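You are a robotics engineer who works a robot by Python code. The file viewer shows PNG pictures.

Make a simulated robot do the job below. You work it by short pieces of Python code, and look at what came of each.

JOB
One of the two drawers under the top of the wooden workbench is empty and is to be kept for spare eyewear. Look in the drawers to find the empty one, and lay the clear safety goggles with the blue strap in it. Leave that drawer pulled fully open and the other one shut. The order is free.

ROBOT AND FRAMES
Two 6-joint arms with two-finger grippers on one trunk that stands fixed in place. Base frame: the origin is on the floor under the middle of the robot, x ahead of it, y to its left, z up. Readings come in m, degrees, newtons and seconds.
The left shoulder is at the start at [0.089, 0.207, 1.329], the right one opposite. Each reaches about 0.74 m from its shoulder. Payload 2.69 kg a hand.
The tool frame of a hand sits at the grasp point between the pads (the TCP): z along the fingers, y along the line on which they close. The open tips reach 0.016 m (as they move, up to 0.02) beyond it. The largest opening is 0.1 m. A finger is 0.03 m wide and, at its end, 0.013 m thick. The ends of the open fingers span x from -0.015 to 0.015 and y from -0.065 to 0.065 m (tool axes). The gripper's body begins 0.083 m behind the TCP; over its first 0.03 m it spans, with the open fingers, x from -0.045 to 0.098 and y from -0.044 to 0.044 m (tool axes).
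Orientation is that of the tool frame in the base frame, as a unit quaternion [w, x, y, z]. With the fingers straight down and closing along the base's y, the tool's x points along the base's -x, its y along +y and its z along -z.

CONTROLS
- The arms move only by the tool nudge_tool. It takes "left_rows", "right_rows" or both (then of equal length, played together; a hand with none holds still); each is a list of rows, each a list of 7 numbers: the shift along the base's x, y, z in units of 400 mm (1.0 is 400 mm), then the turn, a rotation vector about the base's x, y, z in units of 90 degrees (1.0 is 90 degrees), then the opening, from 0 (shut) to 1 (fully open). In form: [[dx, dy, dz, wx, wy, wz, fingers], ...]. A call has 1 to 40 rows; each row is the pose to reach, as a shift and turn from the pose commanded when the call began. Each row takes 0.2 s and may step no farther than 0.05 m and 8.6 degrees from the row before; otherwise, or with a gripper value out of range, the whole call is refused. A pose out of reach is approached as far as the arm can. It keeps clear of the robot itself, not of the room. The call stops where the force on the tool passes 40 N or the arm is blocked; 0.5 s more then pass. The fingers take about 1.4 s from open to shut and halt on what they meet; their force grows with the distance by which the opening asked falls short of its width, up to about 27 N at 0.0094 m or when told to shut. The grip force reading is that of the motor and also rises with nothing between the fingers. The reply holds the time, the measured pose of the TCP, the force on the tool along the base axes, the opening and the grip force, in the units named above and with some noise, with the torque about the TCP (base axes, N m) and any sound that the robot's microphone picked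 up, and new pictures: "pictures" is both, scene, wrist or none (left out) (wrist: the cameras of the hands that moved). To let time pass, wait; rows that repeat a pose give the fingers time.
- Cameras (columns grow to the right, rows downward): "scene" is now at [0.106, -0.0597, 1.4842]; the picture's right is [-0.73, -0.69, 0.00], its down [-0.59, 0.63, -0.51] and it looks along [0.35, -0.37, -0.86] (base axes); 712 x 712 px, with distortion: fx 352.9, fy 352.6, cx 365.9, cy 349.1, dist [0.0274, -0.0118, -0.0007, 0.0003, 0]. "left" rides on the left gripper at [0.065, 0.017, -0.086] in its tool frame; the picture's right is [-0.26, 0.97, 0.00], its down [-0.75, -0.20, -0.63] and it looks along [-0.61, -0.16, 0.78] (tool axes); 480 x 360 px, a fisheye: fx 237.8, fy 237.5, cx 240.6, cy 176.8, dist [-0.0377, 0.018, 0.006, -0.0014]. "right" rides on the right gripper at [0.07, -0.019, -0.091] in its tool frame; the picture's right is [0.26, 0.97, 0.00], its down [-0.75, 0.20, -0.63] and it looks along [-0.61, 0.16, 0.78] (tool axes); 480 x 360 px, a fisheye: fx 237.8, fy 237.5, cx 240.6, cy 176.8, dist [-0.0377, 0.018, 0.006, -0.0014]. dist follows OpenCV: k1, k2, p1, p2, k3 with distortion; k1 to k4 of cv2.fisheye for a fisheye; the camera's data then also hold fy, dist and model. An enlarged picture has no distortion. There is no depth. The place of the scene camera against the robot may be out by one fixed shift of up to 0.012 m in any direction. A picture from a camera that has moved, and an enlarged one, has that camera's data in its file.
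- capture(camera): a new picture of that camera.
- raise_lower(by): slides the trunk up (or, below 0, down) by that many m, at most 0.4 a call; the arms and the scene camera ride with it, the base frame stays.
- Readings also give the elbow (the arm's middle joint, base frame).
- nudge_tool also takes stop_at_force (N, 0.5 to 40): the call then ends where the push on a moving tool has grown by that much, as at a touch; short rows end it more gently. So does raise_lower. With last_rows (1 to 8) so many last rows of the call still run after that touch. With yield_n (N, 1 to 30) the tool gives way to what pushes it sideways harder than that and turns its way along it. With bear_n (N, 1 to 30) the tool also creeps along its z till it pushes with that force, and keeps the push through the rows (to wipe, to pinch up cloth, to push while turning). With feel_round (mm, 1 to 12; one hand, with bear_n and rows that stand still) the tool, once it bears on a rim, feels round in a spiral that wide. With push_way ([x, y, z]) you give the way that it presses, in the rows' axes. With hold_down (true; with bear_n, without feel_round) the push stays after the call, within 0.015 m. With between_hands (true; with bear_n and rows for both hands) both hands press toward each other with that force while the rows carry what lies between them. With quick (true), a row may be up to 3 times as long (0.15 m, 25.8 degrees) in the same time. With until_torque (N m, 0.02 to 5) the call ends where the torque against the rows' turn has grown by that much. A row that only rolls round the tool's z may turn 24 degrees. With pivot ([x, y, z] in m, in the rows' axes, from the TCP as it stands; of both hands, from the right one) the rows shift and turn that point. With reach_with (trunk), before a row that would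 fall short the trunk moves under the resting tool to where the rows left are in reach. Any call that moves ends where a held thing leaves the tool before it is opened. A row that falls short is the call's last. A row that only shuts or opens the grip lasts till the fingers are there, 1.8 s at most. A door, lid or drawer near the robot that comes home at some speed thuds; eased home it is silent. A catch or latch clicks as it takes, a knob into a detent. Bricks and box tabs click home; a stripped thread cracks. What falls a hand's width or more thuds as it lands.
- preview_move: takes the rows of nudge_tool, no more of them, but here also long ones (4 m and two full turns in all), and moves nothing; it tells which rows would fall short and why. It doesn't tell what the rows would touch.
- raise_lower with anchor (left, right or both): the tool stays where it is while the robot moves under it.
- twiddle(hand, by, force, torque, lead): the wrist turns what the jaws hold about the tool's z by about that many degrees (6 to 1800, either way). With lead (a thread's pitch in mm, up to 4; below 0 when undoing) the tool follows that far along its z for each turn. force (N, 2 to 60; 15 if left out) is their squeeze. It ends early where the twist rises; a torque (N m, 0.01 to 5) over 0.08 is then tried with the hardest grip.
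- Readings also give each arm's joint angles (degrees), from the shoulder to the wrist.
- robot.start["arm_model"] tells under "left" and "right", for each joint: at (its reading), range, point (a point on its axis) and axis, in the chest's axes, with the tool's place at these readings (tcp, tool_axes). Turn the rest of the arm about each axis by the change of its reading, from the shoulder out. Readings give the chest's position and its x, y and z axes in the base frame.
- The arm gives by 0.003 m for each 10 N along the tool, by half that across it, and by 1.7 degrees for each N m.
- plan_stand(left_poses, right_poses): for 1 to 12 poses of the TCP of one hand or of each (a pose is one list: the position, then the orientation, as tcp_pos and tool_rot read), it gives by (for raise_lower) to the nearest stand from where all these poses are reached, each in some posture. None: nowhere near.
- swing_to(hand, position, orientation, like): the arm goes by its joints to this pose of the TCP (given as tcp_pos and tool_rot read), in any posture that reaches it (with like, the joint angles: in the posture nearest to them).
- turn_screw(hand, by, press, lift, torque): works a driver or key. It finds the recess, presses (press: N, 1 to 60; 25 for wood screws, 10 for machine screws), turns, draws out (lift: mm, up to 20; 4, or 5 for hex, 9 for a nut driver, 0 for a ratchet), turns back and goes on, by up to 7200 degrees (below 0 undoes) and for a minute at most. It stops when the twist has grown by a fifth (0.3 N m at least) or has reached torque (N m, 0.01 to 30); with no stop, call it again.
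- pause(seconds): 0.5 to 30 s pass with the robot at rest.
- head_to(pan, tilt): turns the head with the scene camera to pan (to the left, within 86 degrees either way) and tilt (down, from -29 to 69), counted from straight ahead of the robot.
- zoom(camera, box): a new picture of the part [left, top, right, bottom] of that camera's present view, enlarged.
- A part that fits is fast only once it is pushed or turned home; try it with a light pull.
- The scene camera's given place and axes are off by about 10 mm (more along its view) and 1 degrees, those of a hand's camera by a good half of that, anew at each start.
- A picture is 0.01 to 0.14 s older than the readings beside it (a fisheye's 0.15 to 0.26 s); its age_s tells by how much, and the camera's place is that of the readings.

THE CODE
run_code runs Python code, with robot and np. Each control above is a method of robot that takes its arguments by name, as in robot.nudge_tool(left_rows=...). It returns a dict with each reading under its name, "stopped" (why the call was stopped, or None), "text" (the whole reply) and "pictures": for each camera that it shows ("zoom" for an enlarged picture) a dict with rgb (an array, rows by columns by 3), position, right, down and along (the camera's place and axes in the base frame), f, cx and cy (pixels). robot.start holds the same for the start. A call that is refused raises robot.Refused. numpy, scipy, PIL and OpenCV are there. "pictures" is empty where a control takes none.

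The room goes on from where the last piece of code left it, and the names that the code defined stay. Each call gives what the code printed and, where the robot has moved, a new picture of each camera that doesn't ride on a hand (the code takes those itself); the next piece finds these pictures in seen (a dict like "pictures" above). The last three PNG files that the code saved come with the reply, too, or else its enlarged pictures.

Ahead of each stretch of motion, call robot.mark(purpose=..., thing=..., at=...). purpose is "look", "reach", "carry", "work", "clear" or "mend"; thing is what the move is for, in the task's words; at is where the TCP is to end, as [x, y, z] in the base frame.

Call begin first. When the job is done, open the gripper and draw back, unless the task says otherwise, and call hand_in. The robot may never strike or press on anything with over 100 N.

Request:
begin()

```text
The code runs in /workdir/runs/start0.
time: 0.0
left_tcp_pos: [0.5242, -0.0608, 1.1728]
left_tool_rot: [-0.002, 0.0, 1.0, -0.001]
left_force: [1.1, 0.4, 0.2]
left_wrist_torque: [-0.02, -0.01, 0.01]
left_gripper_width: 0.1001
left_grasp_force: 0.0
left_joint angles: [86.4, -5.8, 0.0, 34.8, -163.9, 114.0, -149.7]
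left_elbow: [0.357, 0.0993, 1.3052]
right_tcp_pos: [0.3134, -0.4216, 1.0823]
right_tool_rot: [0.001, 0.0, 1.0, 0.0]
right_force: [0.4, -0.6, -0.3]
right_wrist_torque: [-0.02, -0.04, 0.04]
right_gripper_width: 0.1
right_grasp_force: 0.1
right_joint angles: [-10.8, 95.2, 0.0, 131.3, 87.2, -78.7, 38.8]
right_elbow: [0.0811, -0.4997, 1.3367]
trunk travel left (down, up): [-0.87, 0.07]
chest position: [-0.0006, -0.0002, 1.3128]
chest axes: [[1.0, 0.0, -0.0002], [0.0, 1.0, 0.0002], [0.0002, -0.0002, 1.0]]
head pan, tilt: [-46.8, 59.2]
at 0 s; pictures: scene
```

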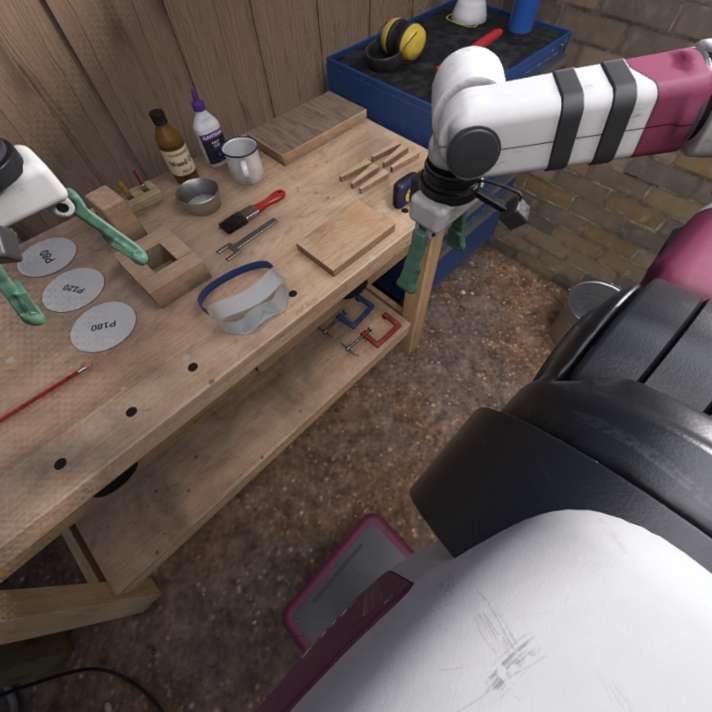

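```python
import json
s=robot.start
for k,v in s.items():
    if k not in('pictures','text'): print(k, v)
for k,p in s['pictures'].items():
    print(k,{a:b for a,b in p.items() if a!='rgb'})
from PIL import Image
def save(p,name):
    Image.fromarray(np.asarray(p['rgb']).astype(np.uint8)).save(name)
for c in ['left','right']:
    r=robot.capture(camera=c)
    p=r['pictures'][c]
    print(c,{a:b for a,b in p.items() if a!='rgb'})
    save(p,c+'.png')
```

```text
stopped None
time 0.0
left_tcp_pos [0.5242, -0.0608, 1.1728]
left_tool_rot [-0.002, 0.0, 1.0, -0.001]
left_force [1.1, 0.4, 0.2]
left_wrist_torque [-0.02, -0.01, 0.01]
left_gripper_width 0.1001
left_grasp_force 0.0
left_joint angles [86.4, -5.8, 0.0, 34.8, -163.9, 114.0, -149.7]
left_elbow [0.357, 0.0993, 1.3052]
right_tcp_pos [0.3134, -0.4216, 1.0823]
right_tool_rot [0.001, 0.0, 1.0, 0.0]
right_force [0.4, -0.6, -0.3]
right_wrist_torque [-0.02, -0.04, 0.04]
right_gripper_width 0.1
right_grasp_force 0.1
right_joint angles [-10.8, 95.2, 0.0, 131.3, 87.2, -78.7, 38.8]
right_elbow [0.0811, -0.4997, 1.3367]
trunk travel left (down, up) [-0.87, 0.07]
chest position [-0.0006, -0.0002, 1.3128]
chest axes [[1.0, 0.0, -0.0002], [0.0, 1.0, 0.0002], [0.0002, -0.0002, 1.0]]
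head pan, tilt [-46.8, 59.2]
arm_model {'left': {'at': [86.44, -5.77, 0.0, 34.79, -163.87, 114.0, -149.66], 'range': [[-66.0, 170.0], [-23.0, 147.0], [0.0, 0.0], [2.0, 144.0], [-164.0, 164.0], [-115.0, 115.0], [-172.0, 172.0]], 'point': [[0.0698, 0.1483, 0.0], [0.0887, 0.2073, 0.017], [0.1681, 0.1766, 0.0024], [0.3548, 0.0968, -0.0055], [0.4274, 0.0633, 0.0007], [0.5251, -0.0595, 0.0658], [0.5248, -0.0597, 0.0108]], 'axis': [[0.0, -0.9554, -0.2953], [0.062, -0.2947, 0.9536], [0.0, 0.0, 0.0], [-0.3892, -0.8869, -0.2488], [-0.7902, 0.4603, -0.4047], [0.5055, 0.8628, -0.0055], [0.0046, 0.0036, 1.0]], 'slides': [False, False, False, False, False, False, False], 'tcp': [0.5241, -0.0603, -0.1392], 'tool_axes': [[-1.0, 0.0004, 0.0046], [0.0004, 1.0, -0.0036], [-0.0046, -0.0036, -1.0]]}, 'right': {'at': [-10.79, 95.21, 0.0, 131.29, 87.24, -78.65, 38.83], 'range': [[-66.0, 170.0], [-23.0, 147.0], [0.0, 0.0], [2.0, 144.0], [-164.0, 164.0], [-115.0, 115.0], [-172.0, 172.0]], 'point': [[0.0698, -0.1477, 0.0001], [0.0662, -0.2119, 0.0004], [0.0629, -0.2977, 0.0086], [0.0821, -0.4995, 0.0227], [0.1567, -0.4748, 0.0066], [0.3146, -0.4207, -0.0248], [0.3146, -0.4207, -0.0798]], 'axis': [[0.0, -0.9553, 0.2957], [-0.9824, 0.0554, 0.1787], [0.0, 0.0, 0.0], [0.183, 0.086, 0.9794], [0.7637, 0.6149, -0.1967], [0.6272, -0.7789, 0.0005], [0.0003, -0.0003, -1.0]], 'slides': [False, False, False, False, False, False, False], 'tcp': [0.3147, -0.4208, -0.2298], 'tool_axes': [[-1.0, -0.0002, -0.0003], [-0.0002, 1.0, -0.0003], [0.0003, -0.0003, -1.0]]}}
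scene {'position': array([ 0.106 , -0.0597,  1.4842]), 'right': array([-0.7284, -0.6852,  0.    ]), 'down': array([-0.5887,  0.6259, -0.5116]), 'along': array([ 0.3505, -0.3726, -0.8592]), 'f': 352.9, 'cx': 365.9, 'cy': 349.1, 'fy': 352.6, 'dist': array([ 0.0274, -0.0118, -0.0007,  0.0003,  0.    ]), 'model': 'radial', 'age_s': 0.047}
right {'position': array([ 0.244 , -0.4406,  1.173 ]), 'right': array([-2.573e-01,  9.663e-01,  4.000e-04]), 'down': array([0.7509, 0.1997, 0.6294]), 'along': array([ 0.6082,  0.1622, -0.777 ]), 'f': 237.8, 'cx': 240.6, 'cy': 176.8, 'fy': 237.5, 'dist': array([-0.0377,  0.018 ,  0.006 , -0.0014]), 'model': 'fisheye', 'age_s': 0.205}
left {'position': array([ 0.4609, -0.0425,  1.2591]), 'right': array([ 0.2587,  0.966 , -0.0045]), 'down': array([ 0.7541, -0.199 ,  0.6259]), 'along': array([ 0.6037, -0.1653, -0.7799]), 'f': 237.8, 'cx': 240.6, 'cy': 176.8, 'fy': 237.5, 'dist': array([-0.0377,  0.018 ,  0.006 , -0.0014]), 'model': 'fisheye', 'age_s': 0.215}
left {'position': array([ 0.4609, -0.0425,  1.2591]), 'right': array([ 0.2587,  0.966 , -0.0045]), 'down': array([ 0.7541, -0.199 ,  0.6259]), 'along': array([ 0.6037, -0.1653, -0.7799]), 'f': 237.8, 'cx': 240.6, 'cy': 176.8, 'fy': 237.5, 'dist': array([-0.0377,  0.018 ,  0.006 , -0.0014]), 'model': 'fisheye', 'age_s': 0.215}
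right {'position': array([ 0.244 , -0.4406,  1.173 ]), 'right': array([-2.573e-01,  9.663e-01,  4.000e-04]), 'down': array([0.7509, 0.1997, 0.6294]), 'along': array([ 0.6082,  0.1622, -0.777 ]), 'f': 237.8, 'cx': 240.6, 'cy': 176.8, 'fy': 237.5, 'dist': array([-0.0377,  0.018 ,  0.006 , -0.0014]), 'model': 'fisheye', 'age_s': 0.205}
at 0 s; pictures: left.png, right.png
```

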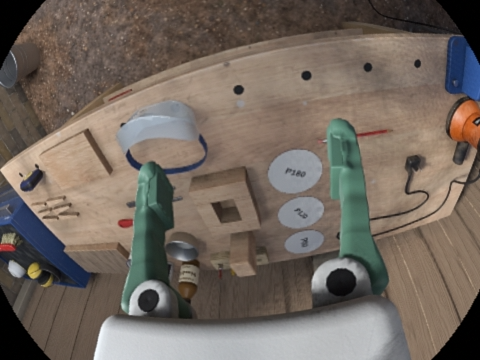

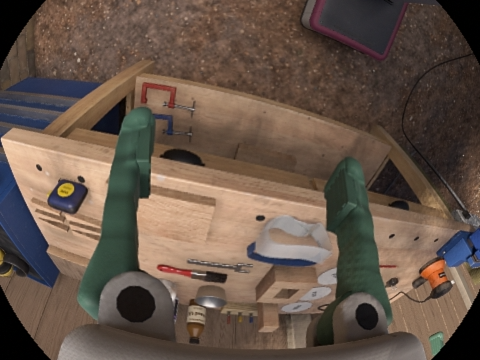

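```python
import cv2
from scipy.spatial.transform import Rotation as Rot
def ray(p,u,v):
    f=p['f']; fy=p.get('fy',f) or f
    K=np.array([[f,0,p['cx']],[0,fy,p['cy']],[0,0,1.]])
    pt=np.array([[[u,v]]],float)
    m=p.get('model')
    if m=='fisheye': x,y=cv2.fisheye.undistortPoints(pt,K,np.array(p['dist'],float))[0,0]
    elif m=='radial': x,y=cv2.undistortPoints(pt,K,np.array(p['dist'],float))[0,0]
    else: x,y=(u-p['cx'])/f,(v-p['cy'])/fy
    d=x*np.array(p['right'])+y*np.array(p['down'])+np.array(p['along'])
    return np.array(p['position'],float),d/np.linalg.norm(d)
def onplane(p,u,v,val,ax=2):
    o,d=ray(p,u,v); return o+d*(val-o[ax])/d[ax]
def tri(*obs):
    A=np.zeros((3,3));b=np.zeros(3);R=[]
    for p,u,v in obs:
        o,d=ray(p,u,v);M=np.eye(3)-np.outer(d,d);A+=M;b+=M@o;R.append((o,M))
    x=np.linalg.solve(A,b)
    return x.round(4),[round(float(np.linalg.norm(M@(x-o))),4) for o,M in R]
def proj(p,X):
    X=np.atleast_2d(np.array(X,float))-np.array(p['position'])
    c=np.stack([X@np.array(p['right']),X@np.array(p['down']),X@np.array(p['along'])],1)
    f=p['f']; fy=p.get('fy',f) or f
    K=np.array([[f,0,p['cx']],[0,fy,p['cy']],[0,0,1.]])
    m=p.get('model')
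    if m=='fisheye': return cv2.fisheye.projectPoints(c[:,None,:],np.zeros(3),np.zeros(3),K,np.array(p['dist'],float))[0][:,0]
    D=np.array(p['dist'],float) if m=='radial' else np.zeros(5)
    return cv2.projectPoints(c,np.zeros(3),np.zeros(3),K,D)[0][:,0]
def zoom(cam,box,name):
    p=robot.zoom(camera=cam,box=box)['pictures']['zoom']; save(p,name); return p
S0=s['pictures']['scene'];L0=s['pictures']['left'];R0=s['pictures']['right']
z1=zoom('scene',[170,220,330,380],'z1.png')
z2=zoom('scene',[0,400,240,640],'z2.png')
z3=zoom('right',[120,90,300,270],'z3.png')
print(z1['rgb'].shape,{a:b for a,b in z1.items() if a!='rgb'})
print('hole',tri((S0,193,367),(L0,238,90)))
print('hole2',tri((S0,131.5,412),(L0,306,75)))
print('hole3',tri((S0,60,464),(L0,367.5,67)))
print('hole0',tri((S0,293,293.5),(L0,122,124),(R0,260,218)))
print('tape',tri((S0,405,190),(L0,32,180),(R0,67,195)))
```

```text
(712, 712, 3) {'position': array([ 0.106 , -0.0597,  1.4842]), 'right': array([-0.7284, -0.6852,  0.    ]), 'down': array([-0.5887,  0.6259, -0.5116]), 'along': array([ 0.3505, -0.3726, -0.8592]), 'f': 1574.1, 'cx': 869.7, 'cy': 573.8, 'age_s': 0.047}
hole (array([ 0.5774, -0.0725,  0.8699]), [0.0082, 0.0082])
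hole2 (array([0.5826, 0.0529, 0.8576]), [0.0119, 0.0119])
hole3 (array([0.5927, 0.1878, 0.8384]), [0.0136, 0.0136])
hole0 (array([ 0.5716, -0.3163,  0.8717]), [0.0026, 0.0014, 0.0023])
tape (array([ 0.6102, -0.7314,  0.8849]), [0.0147, 0.0091, 0.0075])
at 0 s; pictures: z1.png, z2.png, z3.png
```

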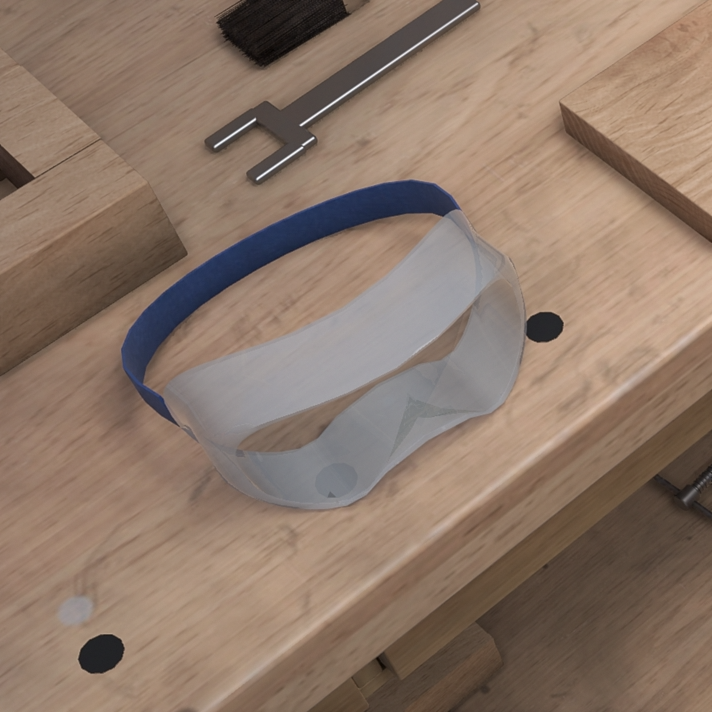

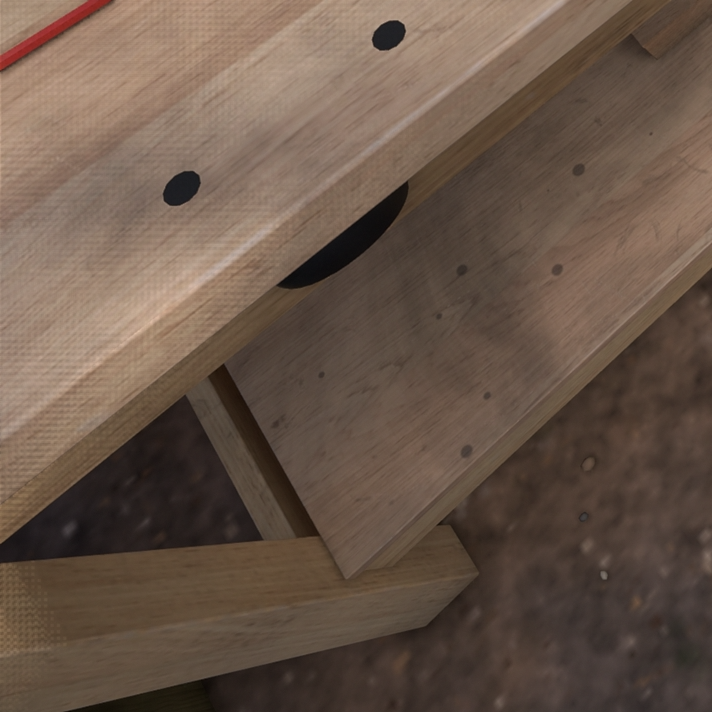

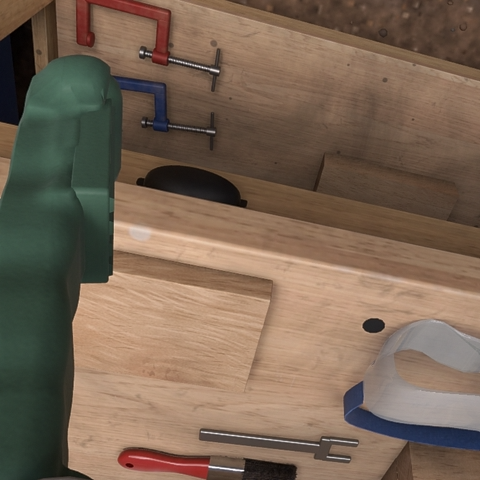

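```python
print('Rhandle',tri((S0,355,288),(R0,181,157)))
print('Lhandle',tri((S0,118,480),(R0,399,205)))
for uv in [(0,550),(100,470),(215,378),(330,292),(400,238)]:
    print(onplane(S0,*uv,0.87).round(3))
z1=zoom('scene',[300,230,420,350],'z1.png')
z2=zoom('right',[360,165,440,245],'z2.png')
z3=zoom('right',[140,120,220,200],'z3.png')
```

```text
Rhandle (array([ 0.5525, -0.4931,  0.756 ]), [0.0019, 0.0019])
Lhandle (array([0.5677, 0.1796, 0.7329]), [0.0021, 0.0021])
[0.515 0.305 0.87 ]
[0.518 0.148 0.87 ]
[ 0.524 -0.08   0.87 ]
[ 0.517 -0.379  0.87 ]
[ 0.515 -0.618  0.87 ]
at 0 s; pictures: z1.png, z2.png, z3.png
```

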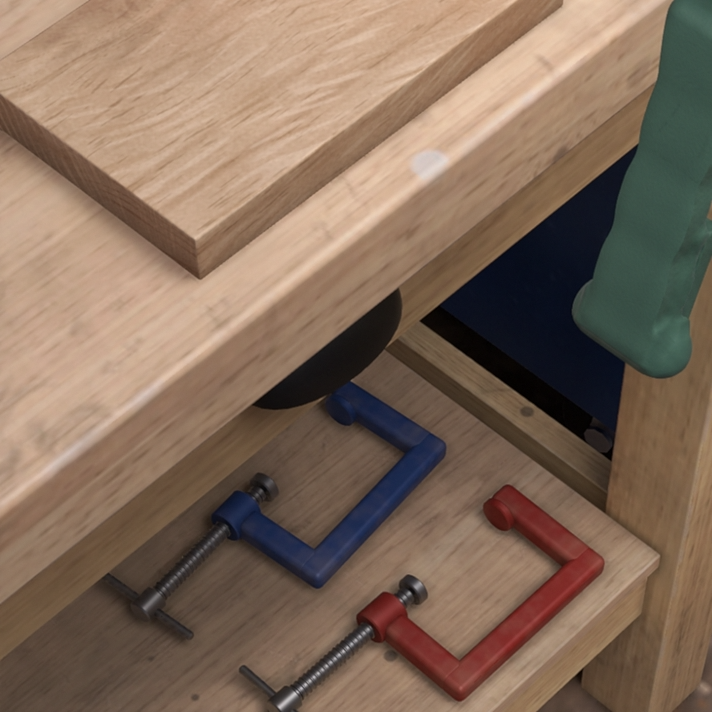

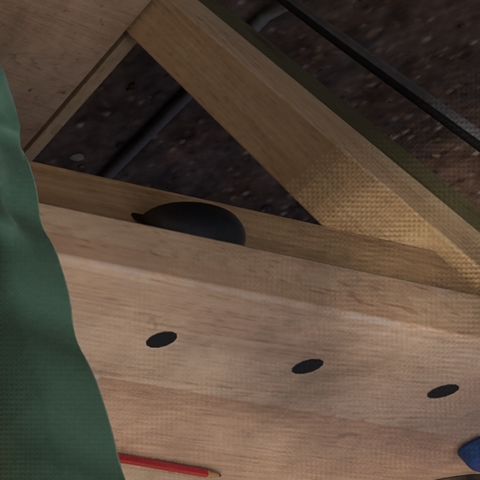

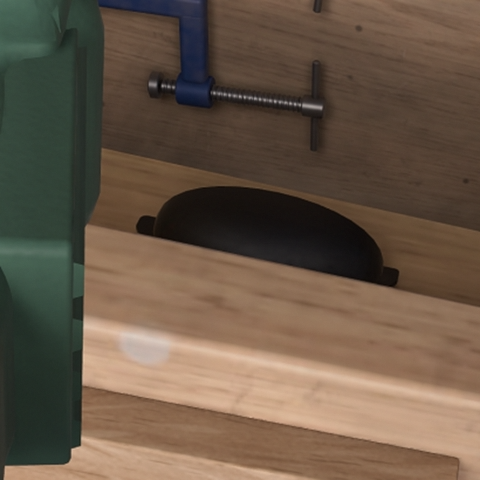

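```python
from scipy.optimize import least_squares
AM=s['arm_model']
def fk(h,q,cz=1.3128,full=False):
    m=AM[h]; R=np.eye(3); t=np.zeros(3); pts=[]
    for i in range(7):
        p=np.array(m['point'][i]); a=np.array(m['axis'][i])
        pts.append(R@p+t+[0,0,cz])
        if np.linalg.norm(a)<.5: continue
        Ri=Rot.from_rotvec(a/np.linalg.norm(a)*np.radians(q[i]-m['at'][i])).as_matrix()
        t=R@(p-Ri@p)+t; R=R@Ri
    P=R@np.array(m['tcp'])+t+[0,0,cz]; A=R@np.array(m['tool_axes']).T
    return (P,A,np.array(pts)) if full else (P,A)
idx=[0,1,3,4,5,6]
def ik(h,P,A,cz,q0):
    rg=np.array(AM[h]['range'])[idx]
    def f(x):
        q=np.zeros(7);q[idx]=x;p,a=fk(h,q,cz)
        return np.r_[p-P,0.3*Rot.from_matrix(a@A.T).as_rotvec()]
    x0=np.clip(np.array(q0,float)[idx],rg[:,0]+.1,rg[:,1]-.1)
    r=least_squares(f,x0,bounds=(rg[:,0],rg[:,1]),x_scale=50,max_nfev=60)
    q=np.zeros(7);q[idx]=r.x
    return q,np.linalg.norm(r.fun)
def ikall(h,P,A,cz,n=14):
    rg=np.array(AM[h]['range']);out=[];rs=np.random.RandomState(0)
    for i in range(n):
        q,e=ik(h,np.array(P),A,cz,rs.uniform(rg[:,0],rg[:,1]))
        if e<2e-3 and not any(np.abs(q-o).max()<3 for o in out): out.append(q)
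    return out
def frame(z,x):
    z=np.array(z,float);z/=np.linalg.norm(z);x=np.array(x,float);x-=z*(x@z);x/=np.linalg.norm(x)
    return np.stack([x,np.cross(z,x),z],1)
np.set_printoptions(suppress=True,precision=3,linewidth=150)
print(onplane(S0,373,515,0.2),onplane(S0,285,612,0.2),onplane(S0,373,515,0.3),tri((S0,373,515),(R0,303,22)),tri((S0,285,612),(R0,385,56)))
print('shelf corner',tri((S0,411,323),(R0,137,74)), tri((S0,117,595),(R0,391,147)))
for cz in [1.1,0.95]:
  for h,y in [('right',-0.49),('left',0.17)]:
    for x in [0.555,0.40,0.25]:
        for q in ikall(h,[x,y,0.75],frame([1,0,0],[0,0,-1]),cz,8):
            print(cz,h,x,q.round(0),fk(h,q,cz,True)[2][3])
```

```text
[ 0.176 -0.169  0.2  ] [0.191 0.194 0.2  ] [ 0.171 -0.16   0.3  ] (array([ 0.181, -0.177,  0.1  ]), [0.001, 0.001]) (array([0.178, 0.182, 0.246]), [0.0102, 0.0102])
shelf corner (array([ 0.524, -0.77 ,  0.332]), [0.0037, 0.0037]) (array([0.577, 0.499, 0.22 ]), [0.0007, 0.0007])
1.1 right 0.555 [21. 29.  0. 24. -6. 46. 33.] [ 0.205 -0.343  0.878]
1.1 right 0.4 [-16.  33.   0.  71.   8.  34.  26.] [ 0.016 -0.367  0.862]
1.1 right 0.25 [-39.  34.   0.  80.  14.  48.  21.] [-0.092 -0.361  0.907]
1.1 right 0.25 [ -38.   50.    0.   70. -156.  -56. -149.] [-0.067 -0.423  0.953]
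1.1 left 0.4 [-29. -17.   0. 116.  86. -16. -99.] [-0.032  0.121  0.844]
1.1 left 0.25 [ -56.  -10.    0.  118.  137.  -33. -140.] [-0.142  0.136  0.909]
0.95 right 0.555 [ 3. 45.  0. 89. 37. -3.  8.] [ 0.114 -0.416  0.75 ]
0.95 right 0.4 [-36.  75.   0. 118. 101.  31. -34.] [-0.01  -0.485  0.893]
0.95 right 0.4 [ -32.   75.    0.   91. -120.  -32. -165.] [ 0.002 -0.487  0.889]
0.95 right 0.25 [ -66.   82.    0.   96. -113.  -64. -169.] [-0.049 -0.479  0.966]
0.95 left 0.555 [  7. -22.   0. 110. -10. -25. -13.] [0.125 0.102 0.688]
at 0 s; pictures: none, as the robot has not moved
```

```python
def hookframe(pitch,side,yaw=0):
    a=np.radians(pitch)
    A=frame([np.cos(a),0,np.sin(a)],[0,side,0])
    return Rot.from_euler('z',yaw,degrees=True).as_matrix()@A
for cz in [1.02,0.95]:
  for h,y,yaw in [('right',-0.49,0),('left',0.17,0),('left',0.17,-25)]:
    for pitch in [25]:
      for side in [1,-1]:
        A=hookframe(pitch,side,yaw)
        for q in ikall(h,[0.555,y,0.75],A,cz,8):
            print('---',cz,h,yaw,pitch,side)
            for x in [0.555,0.5,0.45,0.4,0.35,0.3,0.25,0.2]:
                q,e=ik(h,np.array([x,y,0.75]),A,cz,q)
                print('  ',x,q.round(0),round(e,3),fk(h,q,cz,True)[2][3])
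```

```text
3.   0.  90. -30.  46. -81.] 0.0 [0.007 0.098 0.762]
   0.35 [-30. -23.   0.  93. -34.  53. -77.] 0.009 [-0.027  0.094  0.773]
   0.3 [-39. -23.   0.  95. -35.  60. -74.] 0.014 [-0.059  0.089  0.79 ]
   0.25 [-47. -23.   0.  96. -35.  68. -73.] 0.016 [-0.087  0.083  0.809]
   0.2 [-55. -23.   0.  95. -35.  76. -73.] 0.013 [-0.11   0.077  0.831]
--- 1.02 left 0 25 -1
   0.555 [ 10. -12.   0.  69.  -1.  37.  78.] 0.0 [0.141 0.148 0.747]
   0.5 [ -2. -16.   0.  79. -13.  37.  86.] 0.0 [0.089 0.131 0.743]
   0.45 [-12. -20.   0.  85. -23.  41.  93.] 0.0 [0.046 0.115 0.749]
   0.4 [-22. -23.   0.  90. -30.  46.  99.] 0.0 [0.007 0.099 0.762]
   0.35 [-30. -23.   0.  93. -34.  53. 103.] 0.009 [-0.027  0.094  0.773]
   0.3 [-39. -23.   0.  95. -35.  60. 106.] 0.014 [-0.059  0.089  0.789]
   0.25 [-47. -23.   0.  96. -35.  68. 107.] 0.016 [-0.087  0.083  0.809]
   0.2 [-55. -23.   0.  95. -35.  76. 107.] 0.013 [-0.11   0.077  0.831]
--- 1.02 left -25 25 1
   0.555 [ 13.   0.   0.  58. -25.  49. -63.] 0.0 [0.163 0.21  0.746]
   0.5 [  2.  -2.   0.  71. -31.  48. -59.] 0.0 [0.106 0.204 0.733]
   0.45 [ -8.  -4.   0.  80. -36.  50. -56.] 0.0 [0.058 0.195 0.732]
   0.4 [-17.  -5.   0.  87. -39.  53. -54.] 0.0 [0.013 0.185 0.738]
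   0.35 [-26.  -7.   0.  92. -41.  58. -53.] 0.0 [-0.029  0.173  0.75 ]
   0.3 [-35.  -8.   0.  95. -42.  64. -54.] 0.0 [-0.066  0.162  0.767]
   0.25 [-43.  -9.   0.  96. -42.  71. -55.] 0.0 [-0.099  0.153  0.788]
   0.2 [-50.  -9.   0.  96. -40.  78. -57.] 0.0 [-0.127  0.146  0.811]
--- 1.02 left -25 25 1
   0.555 [ 12.  15.   0.  71. 157. -41. 132.] 0.0 [0.16  0.281 0.753]
   0.5 [  0.  14.   0.  86. 154. -38. 135.] 0.0 [0.1   0.282 0.741]
   0.45 [ -9.  13.   0.  96. 153. -38. 136.] 0.0 [0.049 0.28  0.74 ]
   0.4 [-18.  13.   0. 103. 153. -40. 136.] 0.0 [0.001 0.276 0.746]
   0.35 [-27.  13.   0. 108. 154. -44. 134.] 0.0 [-0.044  0.27   0.759]
   0.3 [-36.  13.   0. 111. 156. -49. 132.] 0.0 [-0.086  0.264  0.779]
   0.25 [-44.  13.   0. 112. 158. -56. 129.] 0.0 [-0.121  0.257  0.802]
   0.2 [-51.  13.   0. 111. 160. -64. 126.] 0.0 [-0.151  0.25   0.828]
--- 1.02 left -25 25 -1
   0.555 [ 12.  15.   0.  71. 157. -41. -48.] 0.0 [0.16  0.281 0.753]
   0.5 [  1.  14.   0.  86. 154. -38. -45.] 0.0 [0.1   0.282 0.741]
   0.45 [ -9.  13.   0.  96. 153. -38. -44.] 0.0 [0.049 0.28  0.74 ]
   0.4 [-18.  13.   0. 103. 153. -40. -44.] 0.0 [0.001 0.276 0.746]
   0.35 [-27.  13.   0. 108. 154. -44. -46.] 0.0 [-0.044  0.27   0.759]
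   0.3 [-36.  13.   0. 111. 156. -49. -48.] 0.0 [-0.086  0.264  0.779]
   0.25 [-44.  13.   0. 112. 158. -56. -51.] 0.0 [-0.121  0.257  0.802]
   0.2 [-51.  13.   0. 111. 160. -64. -54.] 0.0 [-0.151  0.25   0.828]
--- 1.02 left -25 25 -1
   0.555 [ 13.   0.   0.  58. -25.  49. 117.] 0.0 [0.163 0.21  0.746]
   0.5 [  2.  -2.   0.  71. -31.  48. 121.] 0.0 [0.106 0.204 0.733]
   0.45 [ -8.  -3.   0.  80. -36.  50. 124.] 0.0 [0.058 0.195 0.732]
   0.4 [-17.  -5.   0.  87. -39.  53. 126.] 0.0 [0.013 0.185 0.738]
   0.35 [-26.  -7.   0.  92. -41.  58. 127.] 0.0 [-0.029  0.173  0.75 ]
   0.3 [-35.  -8.   0.  95. -42.  64. 126.] 0.0 [-0.066  0.162  0.767]
   0.25 [-43.  -9.   0.  96. -42.  71. 125.] 0.0 [-0.099  0.153  0.788]
   0.2 [-50.  -9.   0.  96. -40.  78. 123.] 0.0 [-0.126  0.146  0.811]
--- 0.95 right 0 25 1
   0.555 [ 14.  34.   0.  57.  15.  42. 111.] 0.0 [ 0.166 -0.367  0.725]
   0.5 [  0.  37.   0.  75.  24.  38. 104.] 0.0 [ 0.099 -0.383  0.719]
   0.45 [-10.  39.   0.  86.  32.  38.  99.] 0.0 [ 0.045 -0.395  0.728]
   0.4 [-21.  42.   0.  95.  38.  41.  94.] 0.0 [-0.003 -0.403  0.745]
   0.35 [-30.  44.   0. 100.  41.  47.  93.] 0.0 [-0.045 -0.406  0.767]
   0.3 [-39.  46.   0. 102.  41.  54.  93.] 0.0 [-0.081 -0.405  0.791]
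   0.25 [-47.  46.   0. 103.  40.  61.  95.] 0.0 [-0.111 -0.398  0.813]
   0.2 [-54.  45.   0. 101.  37.  69.  97.] 0.0 [-0.135 -0.388  0.832]
--- 0.95 right 0 25 -1
   0.555 [ 14.  34.   0.  57.  15.  42. -69.] 0.0 [ 0.166 -0.367  0.725]
   0.5 [  0.  37.   0.  75.  24.  38. -76.] 0.0 [ 0.099 -0.383  0.719]
   0.45 [-10.  39.   0.  86.  32.  38. -81.] 0.0 [ 0.046 -0.395  0.728]
   0.4 [-21.  42.   0.  94.  38.  41. -85.] 0.0 [-0.003 -0.403  0.745]
   0.35 [-30.  44.   0. 100.  41.  47. -87.] 0.0 [-0.045 -0.406  0.767]
   0.3 [-39.  46.   0. 102.  41.  54. -87.] 0.0 [-0.081 -0.405  0.791]
   0.25 [-47.  46.   0. 103.  40.  61. -85.] 0.0 [-0.111 -0.398  0.813]
   0.2 [-54.  45.   0. 101.  37.  69. -83.] 0.0 [-0.135 -0.388  0.832]
--- 0.95 left 0 25 1
   0.555 [  7. -16.   0.  88.  -8.  21. -98.] 0.0 [0.13  0.132 0.679]
   0.5 [ -4. -21.   0.  95. -27.  24. -83.] 0.0 [0.081 0.112 0.68 ]
   0.45 [-14. -23.   0. 100. -38.  30. -72.] 0.006 [0.04  0.1   0.685]
   0.4 [-23. -23.   0. 105. -44.  36. -65.] 0.018 [0.001 0.098 0.693]
   0.35 [-33. -23.   0. 110. -46.  43. -61.] 0.028 [-0.036  0.093  0.707]
   0.3 [-43. -23.   0. 112. -45.  52. -59.] 0.035 [-0.072  0.087  0.728]
   0.25 [-53. -23.   0. 113. -42.  60. -59.] 0.037 [-0.103  0.079  0.754]
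   0.2 [-62. -23.   0. 113. -39.  70. -61.] 0.036 [-0.128  0.07   0.783]
--- 0.95 left 0 25 -1
   0.555 [  7. -16.   0.  88.  -8.  21.  82.] 0.0 [0.13  0.133 0.679]
   0.5 [ -4. -21.   0.  95. -27.  24.  97.] 0.0 [0.081 0.112 0.68 ]
   0.45 [-14. -23.   0. 100. -38.  30. 108.] 0.006 [0.04  0.1   0.685]
   0.4 [-23. -23.   0. 105. -44.  36. 115.] 0.018 [0.002 0.098 0.693]
   0.35 [-33. -23.   0. 109. -46.  43. 119.] 0.028 [-0.036  0.093  0.707]
   0.3 [-43. -23.   0. 112. -45.  52. 121.] 0.034 [-0.072  0.087  0.728]
   0.25 [-53. -23.   0. 113. -42.  60. 121.] 0.037 [-0.103  0.079  0.754]
   0.2 [-62. -23.   0. 112. -39.  70. 119.] 0.036 [-0.128  0.07   0.783]
--- 0.95 left -25 25 1
   0.555 [ 10.   1.   0.  77. -35.  36. -50.] 0.0 [0.149 0.213 0.672]
   0.5 [ -0.  -1.   0.  88. -42.  36. -44.] 0.0 [0.096 0.206 0.662]
   0.45 [-10.  -3.   0.  97. -46.  39. -41.] 0.0 [0.049 0.195 0.662]
   0.4 [-19.  -6.   0. 104. -49.  43. -39.] 0.0 [0.002 0.182 0.67 ]
   0.35 [-29.  -8.   0. 109. -51.  49. -39.] 0.0 [-0.041  0.166  0.686]
   0.3 [-39. -10.   0. 113. -50.  56. -40.] 0.0 [-0.081  0.15   0.708]
   0.25 [-49. -11.   0. 115. -48.  64. -43.] 0.0 [-0.116  0.135  0.736]
   0.2 [-58. -12.   0. 115. -45.  72. -46.] 0.0 [-0.145  0.125  0.767]
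--- 0.95 left -25 25 1
   0.555 [  9.  16.   0.  95. 140. -23. 153.] 0.0 [0.143 0.29  0.681]
   0.5 [ -2.  15.   0. 109. 133. -21. 160.] 0.0 [0.086 0.286 0.671]
   0.45 [-12.  14.   0. 118. 132. -22. 160.] 0.0 [0.036 0.283 0.672]
   0.4 [-21.  15.   0. 124. 138. -24. 155.] 0.0 [-0.013  0.284  0.682]
   0.35 [-30.  16.   0. 128. 147. -28. 146.] 0.0 [-0.06   0.286  0.7  ]
   0.3 [-40.  18.   0. 130. 155. -34. 138.] 0.0 [-0.104  0.284  0.726]
   0.25 [-49.  18.   0. 130. 161. -42. 131.] 0.0 [-0.143  0.278  0.758]
   0.2 [-58.  19.   0. 129. 164. -52. 127.] 0.0 [-0.176  0.268  0.793]
--- 0.95 left -25 25 -1
   0.555 [ 10.   1.   0.  77. -35.  36. 130.] 0.0 [0.149 0.213 0.672]
   0.5 [ -0.  -1.   0.  88. -42.  36. 136.] 0.0 [0.096 0.206 0.662]
   0.45 [-10.  -3.   0.  97. -46.  39. 139.] 0.0 [0.049 0.195 0.662]
   0.4 [-19.  -6.   0. 104. -49.  43. 141.] 0.0 [0.003 0.182 0.67 ]
   0.35 [-29.  -8.   0. 109. -50.  49. 141.] 0.0 [-0.041  0.166  0.686]
   0.3 [-39. -10.   0. 113. -50.  56. 140.] 0.0 [-0.081  0.15   0.708]
   0.25 [-49. -11.   0. 115. -48.  64. 137.] 0.0 [-0.116  0.136  0.736]
   0.2 [-58. -12.   0. 115. -45.  72. 134.] 0.0 [-0.145  0.125  0.767]
--- 0.95 left -25 25 -1
   0.555 [  9.  16.   0.  95. 140. -23. -27.] 0.0 [0.143 0.29  0.681]
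   0.5 [ -2.  15.   0. 109. 133. -21. -20.] 0.0 [0.086 0.286 0.671]
   0.45 [-12.  14.   0. 118. 132. -22. -20.] 0.0 [0.036 0.283 0.672]
   0.4 [-21.  15.   0. 124. 138. -24. -25.] 0.0 [-0.013  0.284  0.682]
   0.35 [-30.  16.   0. 128. 147. -28. -34.] 0.0 [-0.06   0.286  0.7  ]
   0.3 [-40.  18.   0. 130. 155. -34. -42.] 0.0 [-0.104  0.284  0.726]
   0.25 [-49.  18.   0. 130. 161. -42. -49.] 0.0 [-0.143  0.278  0.758]
   0.2 [-58.  19.   0. 129. 164. -52. -53.] 0.0 [-0.176  0.268  0.793]
at 0 s; pictures: none, as the robot has not moved
```

```python
from scipy.spatial.transform import Slerp
last=s
def Rq(q): return Rot.from_quat([q[1],q[2],q[3],q[0]]).as_matrix()
def qR(A):
    q=Rot.from_matrix(A).as_quat(); return [float(q[3]),float(q[0]),float(q[1]),float(q[2])]
def cur(h,r=None):
    r=r or last
    return np.array(r[h+'_tcp_pos'],float),Rq(r[h+'_tool_rot'])
def mkrows(h,poses,base=None):
    P0,A0=base or cur(h)
    return [[*map(float,(np.array(P)-P0)/0.4),*map(float,Rot.from_matrix(A@A0.T).as_rotvec()/(np.pi/2)),float(g)] for P,A,g in poses]
def jpath(h,q0,q1,cz,g0,g1,n):
    out=[]
    for i in range(1,n+1):
        t=i/n; t=0.5*t+0.5*(3*t*t-2*t**3)
        P,A=fk(h,np.array(q0)*(1-t)+np.array(q1)*t,cz); out.append((P,A,g0+(g1-g0)*t))
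    return out
def steps(rows):
    r=np.vstack([np.zeros(7),rows])
    d=np.linalg.norm(np.diff(r[:,:3],axis=0),axis=1)*0.4
    Rr=Rot.from_rotvec(r[:,3:6]*np.pi/2)
    a=np.degrees((Rr[1:]*Rr[:-1].inv()).magnitude())
    return round(d.max(),4),round(a.max(),2)
qL0=np.array(s['left_joint angles'])
for czt,pitch,yaw in [(0.98,25,-15),(0.98,25,-30),(0.98,25,-45),(0.98,10,-30),(1.06,10,-30)]:
    dz=1.3128-czt
    A=hookframe(pitch,1,yaw)
    q1,e=ik('left',np.array([0.5,0.17,0.75+dz]),A,1.3128,[0,0,0,88,-42,36,-44])
    poses=jpath('left',qL0,q1,1.3128,1,0.6,24)
    poses+=[(np.array([x,0.17,0.75+dz]),A,0.6) for x in [0.555,0.5,0.45,0.4,0.35,0.3,0.25,0.2]]
    r=robot.preview_move(left_rows=mkrows('left',poses))
    print(czt,pitch,yaw,q1.round(0),r['text'])
```

```text
0.98 25 -15 [ -2.  -8.   0.  85. -33.  35. -63.] left hand would fall short: row 19, 27, 28, 29, 30, 31, 32 (row 19: joint 5 at its end (1 is at the shoulder); short by 0.021 m and 221.0 degrees; another posture of the arm reaches the last pose; with reach_with the robot looks for a place from which the rows are in reach)
0.98 25 -30 [  2.   1.   0.  79. -38.  45. -46.] left hand would fall short: row 20, 21, 22, 23, 24, 25, 26, 31, 32 (row 20: joint 5 at its end (1 is at the shoulder); short by 0.018 m and 226.0 degrees; another posture of the arm reaches the last pose; with reach_with the robot looks for a place from which the rows are in reach)
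0.98 25 -45 [  7.   9.   0.  69. -40.  59. -35.] left hand would fall short: row 21, 22, 23, 24, 25, 26, 27, 28, 29, 30, 31, 32 (row 21: joint 3 at its end (1 is at the shoulder); short by 0.02 m and 301.0 degrees; another posture of the arm reaches the last pose; with reach_with the robot looks for a place from which the rows are in reach)
0.98 10 -30 [ -2.   7.   0.  90. -62.  32. -19.] left hand would fall short: row 19, 20, 21, 22, 23, 24, 25, 26, 27, 28, 29, 30, 31, 32 (row 19: joint 5 at its end (1 is at the shoulder); short by 0.015 m and 206.0 degrees; another posture of the arm reaches the last pose; with reach_with the robot looks for a place from which the rows are in reach)
1.06 10 -30 [ -0.   3.   0.  72. -47.  42. -43.] left hand would fall short: row 19, 20, 21, 22, 23, 24, 25, 26, 27, 28, 29, 30, 31, 32 (row 19: joint 5 at its end (1 is at the shoulder); short by 0.016 m and 191.0 degrees; another posture of the arm reaches the last pose; with reach_with the robot looks for a place from which the rows are in reach)
at 0 s; pictures: scene
```

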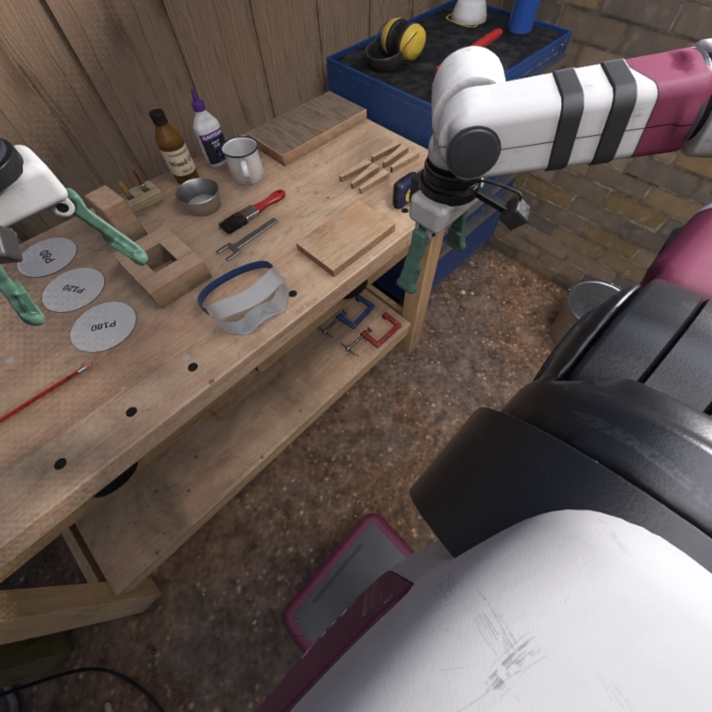

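```python
def mkrows(h,poses,base=None):
    P0,A0=base or cur(h); rows=[]; prev=np.zeros(3)
    for P,A,g in poses:
        w=Rot.from_matrix(A@A0.T).as_rotvec(); n=np.linalg.norm(w)
        if n>1e-6:
            w2=w*(n-2*np.pi)/n
            if np.linalg.norm(w2-prev)<np.linalg.norm(w-prev): w=w2
        prev=w
        rows.append([*map(float,(np.array(P)-P0)/0.4),*map(float,w/(np.pi/2)),float(g)])
    return rows
for czt,pitch,yaw in [(0.98,25,-15),(0.98,25,-45),(0.98,10,-30),(1.06,10,-30),(0.98,25,-30)]:
    dz=1.3128-czt
    A=hookframe(pitch,1,yaw)
    q1,e=ik('left',np.array([0.5,0.17,0.75+dz]),A,1.3128,[0,0,0,88,-42,36,-44])
    poses=jpath('left',qL0,q1,1.3128,1,0.6,24)
    poses+=[(np.array([x,0.17,0.75+dz]),A,0.6) for x in [0.555,0.5,0.45,0.4,0.35,0.3,0.25,0.2]]
    r=robot.preview_move(left_rows=mkrows('left',poses))
    print(czt,pitch,yaw,q1.round(0),r['text'])
for (P,A,g),row in zip(poses[:24],mkrows('left',poses)): print(P,A[:,2],A[:,0],np.array(row[3:6])*90)
```

```text
0.98 25 -15 [ -2.  -8.   0.  85. -33.  35. -63.] left hand would fall short: row 27, 28, 29, 30, 31, 32 (row 27: the arm would meet the robot's body; short by 0.008 m and 0.0 degrees; another posture of the arm reaches the last pose; with reach_with the robot looks for a place from which the rows are in reach)
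0.98 25 -45 [  7.   9.   0.  69. -40.  59. -35.] every row is in reach
0.98 10 -30 [ -2.   7.   0.  90. -62.  32. -19.] every row is in reach
1.06 10 -30 [ -0.   3.   0.  72. -47.  42. -43.] every row is in reach
0.98 25 -30 [  2.   1.   0.  79. -38.  45. -46.] left hand would fall short: row 31, 32 (row 31: the arm would meet the robot's body; short by 0.021 m and 0.0 degrees; another posture of the arm reaches the last pose; with reach_with the robot looks for a place from which the rows are in reach)
[ 0.523 -0.067  1.165] [-0.021 -0.065 -0.998] [-0.999 -0.029  0.023] [-3.591  1.015  1.727]
[ 0.521 -0.074  1.157] [-0.04  -0.14  -0.989] [-0.997 -0.067  0.049] [-7.818  2.336  4.067]
[ 0.519 -0.082  1.149] [-0.061 -0.225 -0.972] [-0.99  -0.112  0.088] [-12.668   4.09    6.994]
[ 0.516 -0.091  1.141] [-0.083 -0.32  -0.944] [-0.977 -0.161  0.141] [-18.045   6.349  10.543]
[ 0.513 -0.099  1.135] [-0.104 -0.421 -0.901] [-0.955 -0.212  0.209] [-23.842   9.179  14.729]
[ 0.51  -0.107  1.131] [-0.122 -0.524 -0.843] [-0.92  -0.259  0.294] [-29.945  12.639  19.547]
[ 0.507 -0.112  1.129] [-0.133 -0.626 -0.768] [-0.869 -0.298  0.394] [-36.233  16.776  24.966]
[ 0.505 -0.116  1.128] [-0.136 -0.723 -0.677] [-0.8   -0.323  0.506] [-42.586  21.625  30.929]
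[ 0.504 -0.116  1.13 ] [-0.127 -0.81  -0.572] [-0.71  -0.329  0.623] [-48.887  27.203  37.354]
[ 0.504 -0.113  1.133] [-0.105 -0.884 -0.456] [-0.6   -0.309  0.738] [-55.027  33.513  44.135]
[ 0.505 -0.106  1.137] [-0.068 -0.941 -0.333] [-0.472 -0.263  0.841] [-60.903  40.543  51.144]
[ 0.507 -0.095  1.141] [-0.018 -0.978 -0.207] [-0.331 -0.19   0.924] [-66.429  48.264  58.24 ]
[ 0.509 -0.08   1.145] [ 0.045 -0.995 -0.085] [-0.183 -0.091  0.979] [-71.528  56.634  65.266]
[ 0.513 -0.061  1.147] [ 0.118 -0.993  0.031] [-0.035  0.027  0.999] [-76.138  65.592  72.061]
[ 0.516 -0.039  1.148] [ 0.199 -0.971  0.134] [0.104 0.157 0.982] [-80.21   75.065  78.463]
[ 0.518 -0.014  1.146] [ 0.283 -0.933  0.223] [0.228 0.291 0.929] [-83.709  84.957  84.315]
[0.52  0.012 1.142] [ 0.368 -0.881  0.296] [0.331 0.422 0.844] [-86.613  95.154  89.476]
[0.52  0.039 1.136] [ 0.451 -0.82   0.352] [0.412 0.541 0.734] [-88.917 105.516  93.827]
[0.519 0.066 1.129] [ 0.528 -0.754  0.391] [0.468 0.643 0.606] [-90.629 115.878  97.284]
[0.517 0.091 1.12 ] [ 0.598 -0.685  0.416] [0.503 0.725 0.471] [-91.78  126.047  99.807]
[0.514 0.115 1.11 ] [ 0.659 -0.618  0.429] [0.519 0.786 0.336] [-92.422 135.801 101.414]
[0.509 0.136 1.1  ] [ 0.71  -0.556  0.432] [0.521 0.828 0.209] [-92.629 144.898 102.186]
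[0.505 0.155 1.091] [ 0.752 -0.5    0.429] [0.513 0.853 0.095] [-92.499 153.08  102.269]
[0.5   0.17  1.083] [ 0.785 -0.453  0.423] [ 0.5    0.866 -0.   ] [-92.154 160.086 101.871]
at 0 s; pictures: scene
```

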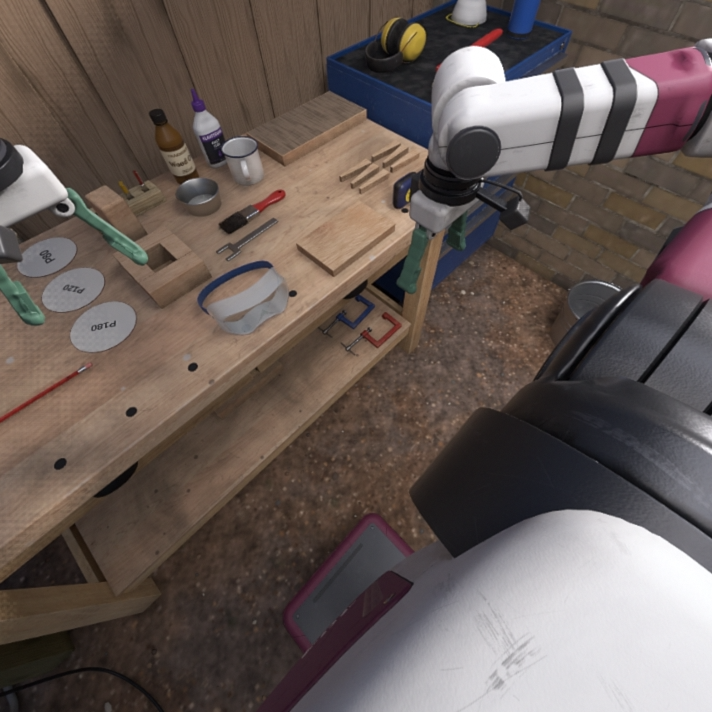

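```python
robot.mark(purpose='look',thing='left drawer of the workbench',at=[0.524,-0.061,1.173])
r=robot.head_to(pan=12,tilt=45); last=r
S1=r['pictures']['scene']; print({a:b for a,b in S1.items() if a!='rgb'}); print(r['text'])
```

```text
{'position': array([0.149, 0.021, 1.507]), 'right': array([ 0.208, -0.978, -0.   ]), 'down': array([-0.691, -0.147, -0.708]), 'along': array([ 0.692,  0.147, -0.707]), 'f': 352.9, 'cx': 365.9, 'cy': 349.1, 'fy': 352.6, 'dist': array([ 0.027, -0.012, -0.001,  0.   ,  0.   ]), 'model': 'radial', 'age_s': 0.024}
time: 1.7
left_tcp_pos: [0.5242, -0.0608, 1.1728]
left_tool_rot: [-0.002, 0.0, 1.0, -0.001]
left_force: [0.3, -0.2, 0.1]
left_wrist_torque: [0.0, -0.01, 0.02]
left_gripper_width: 0.1001
left_grasp_force: 0.0
left_joint angles: [86.4, -5.8, 0.0, 34.8, -163.9, 114.0, -149.7]
left_elbow: [0.357, 0.0993, 1.3052]
right_tcp_pos: [0.3134, -0.4216, 1.0823]
right_tool_rot: [0.001, 0.0, 1.0, 0.0]
right_force: [-0.4, 0.0, 0.2]
right_wrist_torque: [0.02, -0.01, 0.03]
right_gripper_width: 0.1
right_grasp_force: 0.0
right_joint angles: [-10.8, 95.2, 0.0, 131.3, 87.2, -78.7, 38.8]
right_elbow: [0.0811, -0.4997, 1.3367]
trunk travel left (down, up): [-0.87, 0.07]
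chest position: [-0.0006, -0.0002, 1.3128]
chest axes: [[1.0, 0.0, -0.0002], [0.0, 1.0, 0.0002], [0.0002, -0.0002, 1.0]]
head pan, tilt: [12.0, 44.9]
at 2 s; pictures: scene
```

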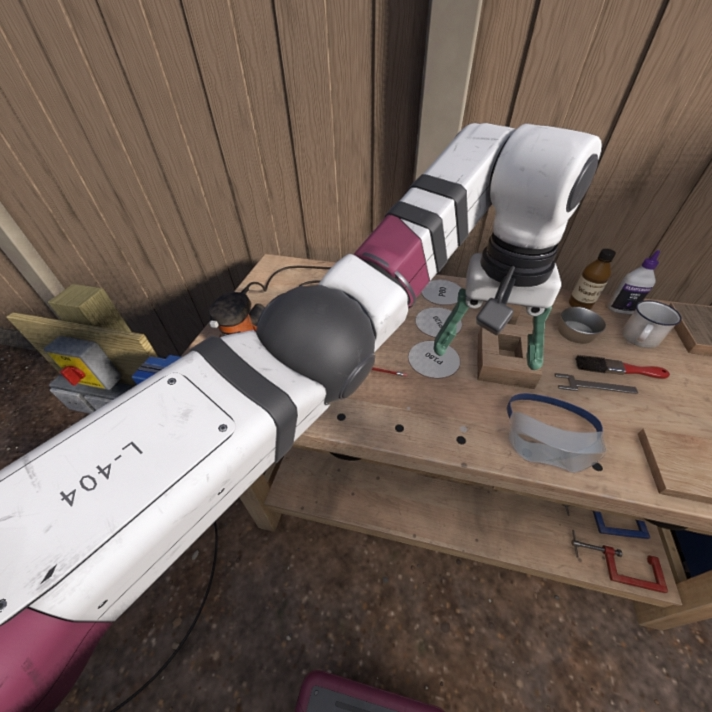

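```python
print('hole',tri((S0,193,367),(L0,238,90),(S1,460.5,440)),onplane(S1,460.5,440,.87),onplane(S0,193,367,.87),onplane(L0,238,90,.87))
print('Lh',onplane(S1,345,458,0.75),'vise',onplane(S1,140,378,0.9),'estop',onplane(S1,72,375,0.8), 'vise handle',onplane(R0,462,215,0.9))
def hook(pitch,yaw,side=1):
    return Rot.from_euler('y',-pitch,degrees=True).as_matrix()@Rot.from_euler('z',yaw,degrees=True).as_matrix()@frame([1,0,0],[0,side,0])
for czt in [0.96,1.0,1.04]:
  for pitch,yaw in [(15,-25),(15,-30),(25,-30),(25,-35),(35,-35)]:
    dz=1.3128-czt
    A=hook(pitch,yaw)
    q1,e=ik('left',np.array([0.44,0.22,0.71+dz]),A,1.3128,[0,0,0,88,-42,36,-44])
    poses=jpath('left',qL0,q1,1.3128,1,0.6,24)
    poses+=[(np.array([x,0.17,0.75+dz]),A,0.6) for x in [0.57,0.5,0.45,0.4,0.35,0.3,0.25,0.2]]
    r=robot.preview_move(left_rows=mkrows('left',poses))
    print(czt,pitch,yaw,q1.round(0),r['text'][:150])
```

```text
hole (array([ 0.572, -0.078,  0.867]), [0.0142, 0.0079, 0.0159]) [ 0.557 -0.088  0.87 ] [ 0.575 -0.065  0.87 ] [ 0.579 -0.081  0.87 ]
Lh [0.531 0.151 0.75 ] vise [0.549 0.621 0.9  ] estop [0.587 0.898 0.8  ] vise handle [0.432 0.247 0.9  ]
0.96 15 -25 [-13.   9.   0.  94. -44.  36. -42.] left hand would fall short: row 31, 32 (row 31: the arm would meet the robot's body; short by 0.048 m and 0.0 degrees; another posture of the arm reac
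0.96 15 -30 [-12.  12.   0.  92. -45.  40. -39.] every row is in reach
0.96 25 -30 [ -9.  10.   0.  85. -35.  50. -54.] every row is in reach
0.96 25 -35 [ -7.  13.   0.  83. -37.  53. -52.] every row is in reach
0.96 35 -35 [ -3.  12.   0.  74. -31.  64. -64.] every row is in reach
1.0 15 -25 [-12.   7.   0.  85. -39.  42. -51.] left hand would fall short: row 30, 31, 32 (row 30: the arm would meet the robot's body; short by 0.005 m and 0.0 degrees; another posture of the arm 
1.0 15 -30 [-10.  10.   0.  83. -41.  46. -48.] every row is in reach
1.0 25 -30 [ -7.   9.   0.  74. -32.  57. -61.] every row is in reach
1.0 25 -35 [ -5.  12.   0.  71. -35.  60. -59.] every row is in reach
1.0 35 -35 [ -0.  11.   0.  61. -30.  72. -70.] every row is in reach
1.04 15 -25 [ -9.   6.   0.  74. -34.  49. -59.] left hand would fall short: row 31, 32 (row 31: the arm would meet the robot's body; short by 0.042 m and 0.0 degrees; another posture of the arm reac
1.04 15 -30 [ -8.   9.   0.  71. -37.  53. -56.] every row is in reach
1.04 25 -30 [ -3.   8.   0.  60. -30.  65. -68.] every row is in reach
1.04 25 -35 [ -1.  11.   0.  57. -33.  69. -66.] every row is in reach
1.04 35 -35 [  6.  10.   0.  42. -28.  83. -77.] every row is in reach
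at 2 s; pictures: scene
```

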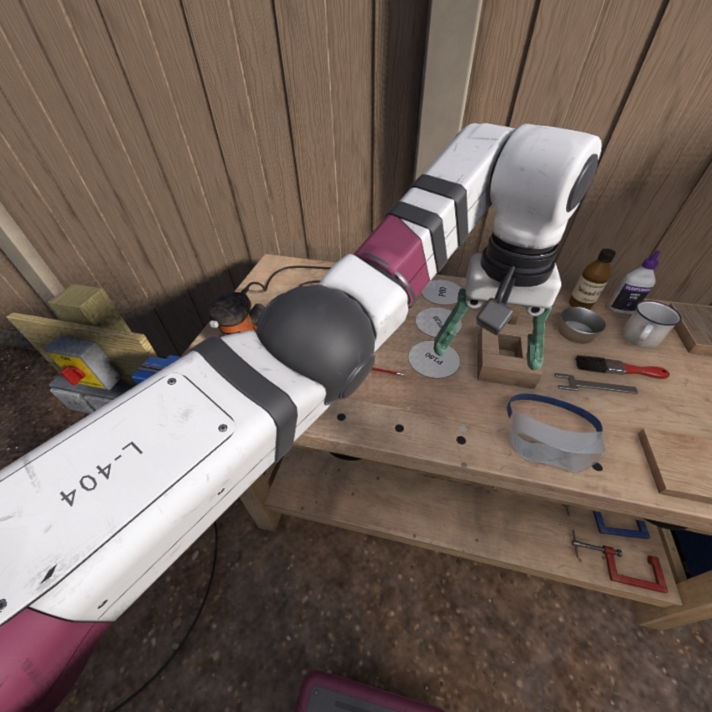

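```python
z1=zoom('right',[380,170,480,300],'z1.png')
z2=zoom('left',[360,0,480,150],'z2.png')
print(z1['rgb'].shape,z2['rgb'].shape)
print(onplane(L0,449,40,0.87),onplane(L0,449,92,0.87),onplane(R0,440,255,0.87))
```

```text
(480, 480, 3) (480, 480, 3)
[0.53  0.368 0.87 ] [0.648 0.381 0.87 ] [0.659 0.466 0.87 ]
at 2 s; pictures: z1.png, z2.png
```

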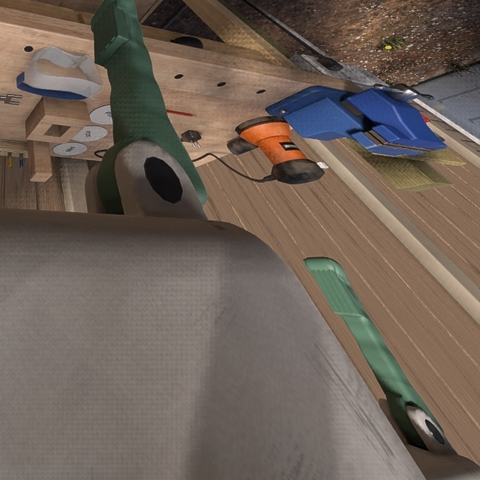

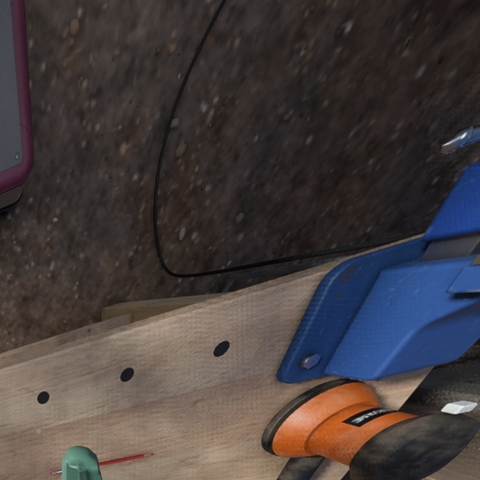

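```python
print(tri((z1,371,85),(z2,447,148)))
print(tri((z1,268,112),(z2,280,378)), tri((z1,316,86),(z2,340,262)))
print(tri((z1,345,97),(z2,426,236)), tri((z1,368,89),(z2,467,168)))
print(tri((z1,260,90),(z2,222,348)),tri((z1,222,84),(z2,127,374)),tri((z1,179,77),(z2,43,398)))
```

```text
(array([0.449, 0.37 , 0.919]), [0.0088, 0.0088])
(array([0.621, 0.344, 0.899]), [0.0073, 0.0073]) (array([0.511, 0.364, 0.886]), [0.0081, 0.0081])
(array([0.507, 0.41 , 0.908]), [0.0093, 0.0093]) (array([0.466, 0.404, 0.913]), [0.0088, 0.0088])
(array([0.568, 0.274, 0.879]), [0.0087, 0.0087]) (array([0.567, 0.154, 0.883]), [0.0085, 0.0085]) (array([0.57 , 0.039, 0.883]), [0.0073, 0.0073])
at 2 s; pictures: none, as the robot has not moved
```

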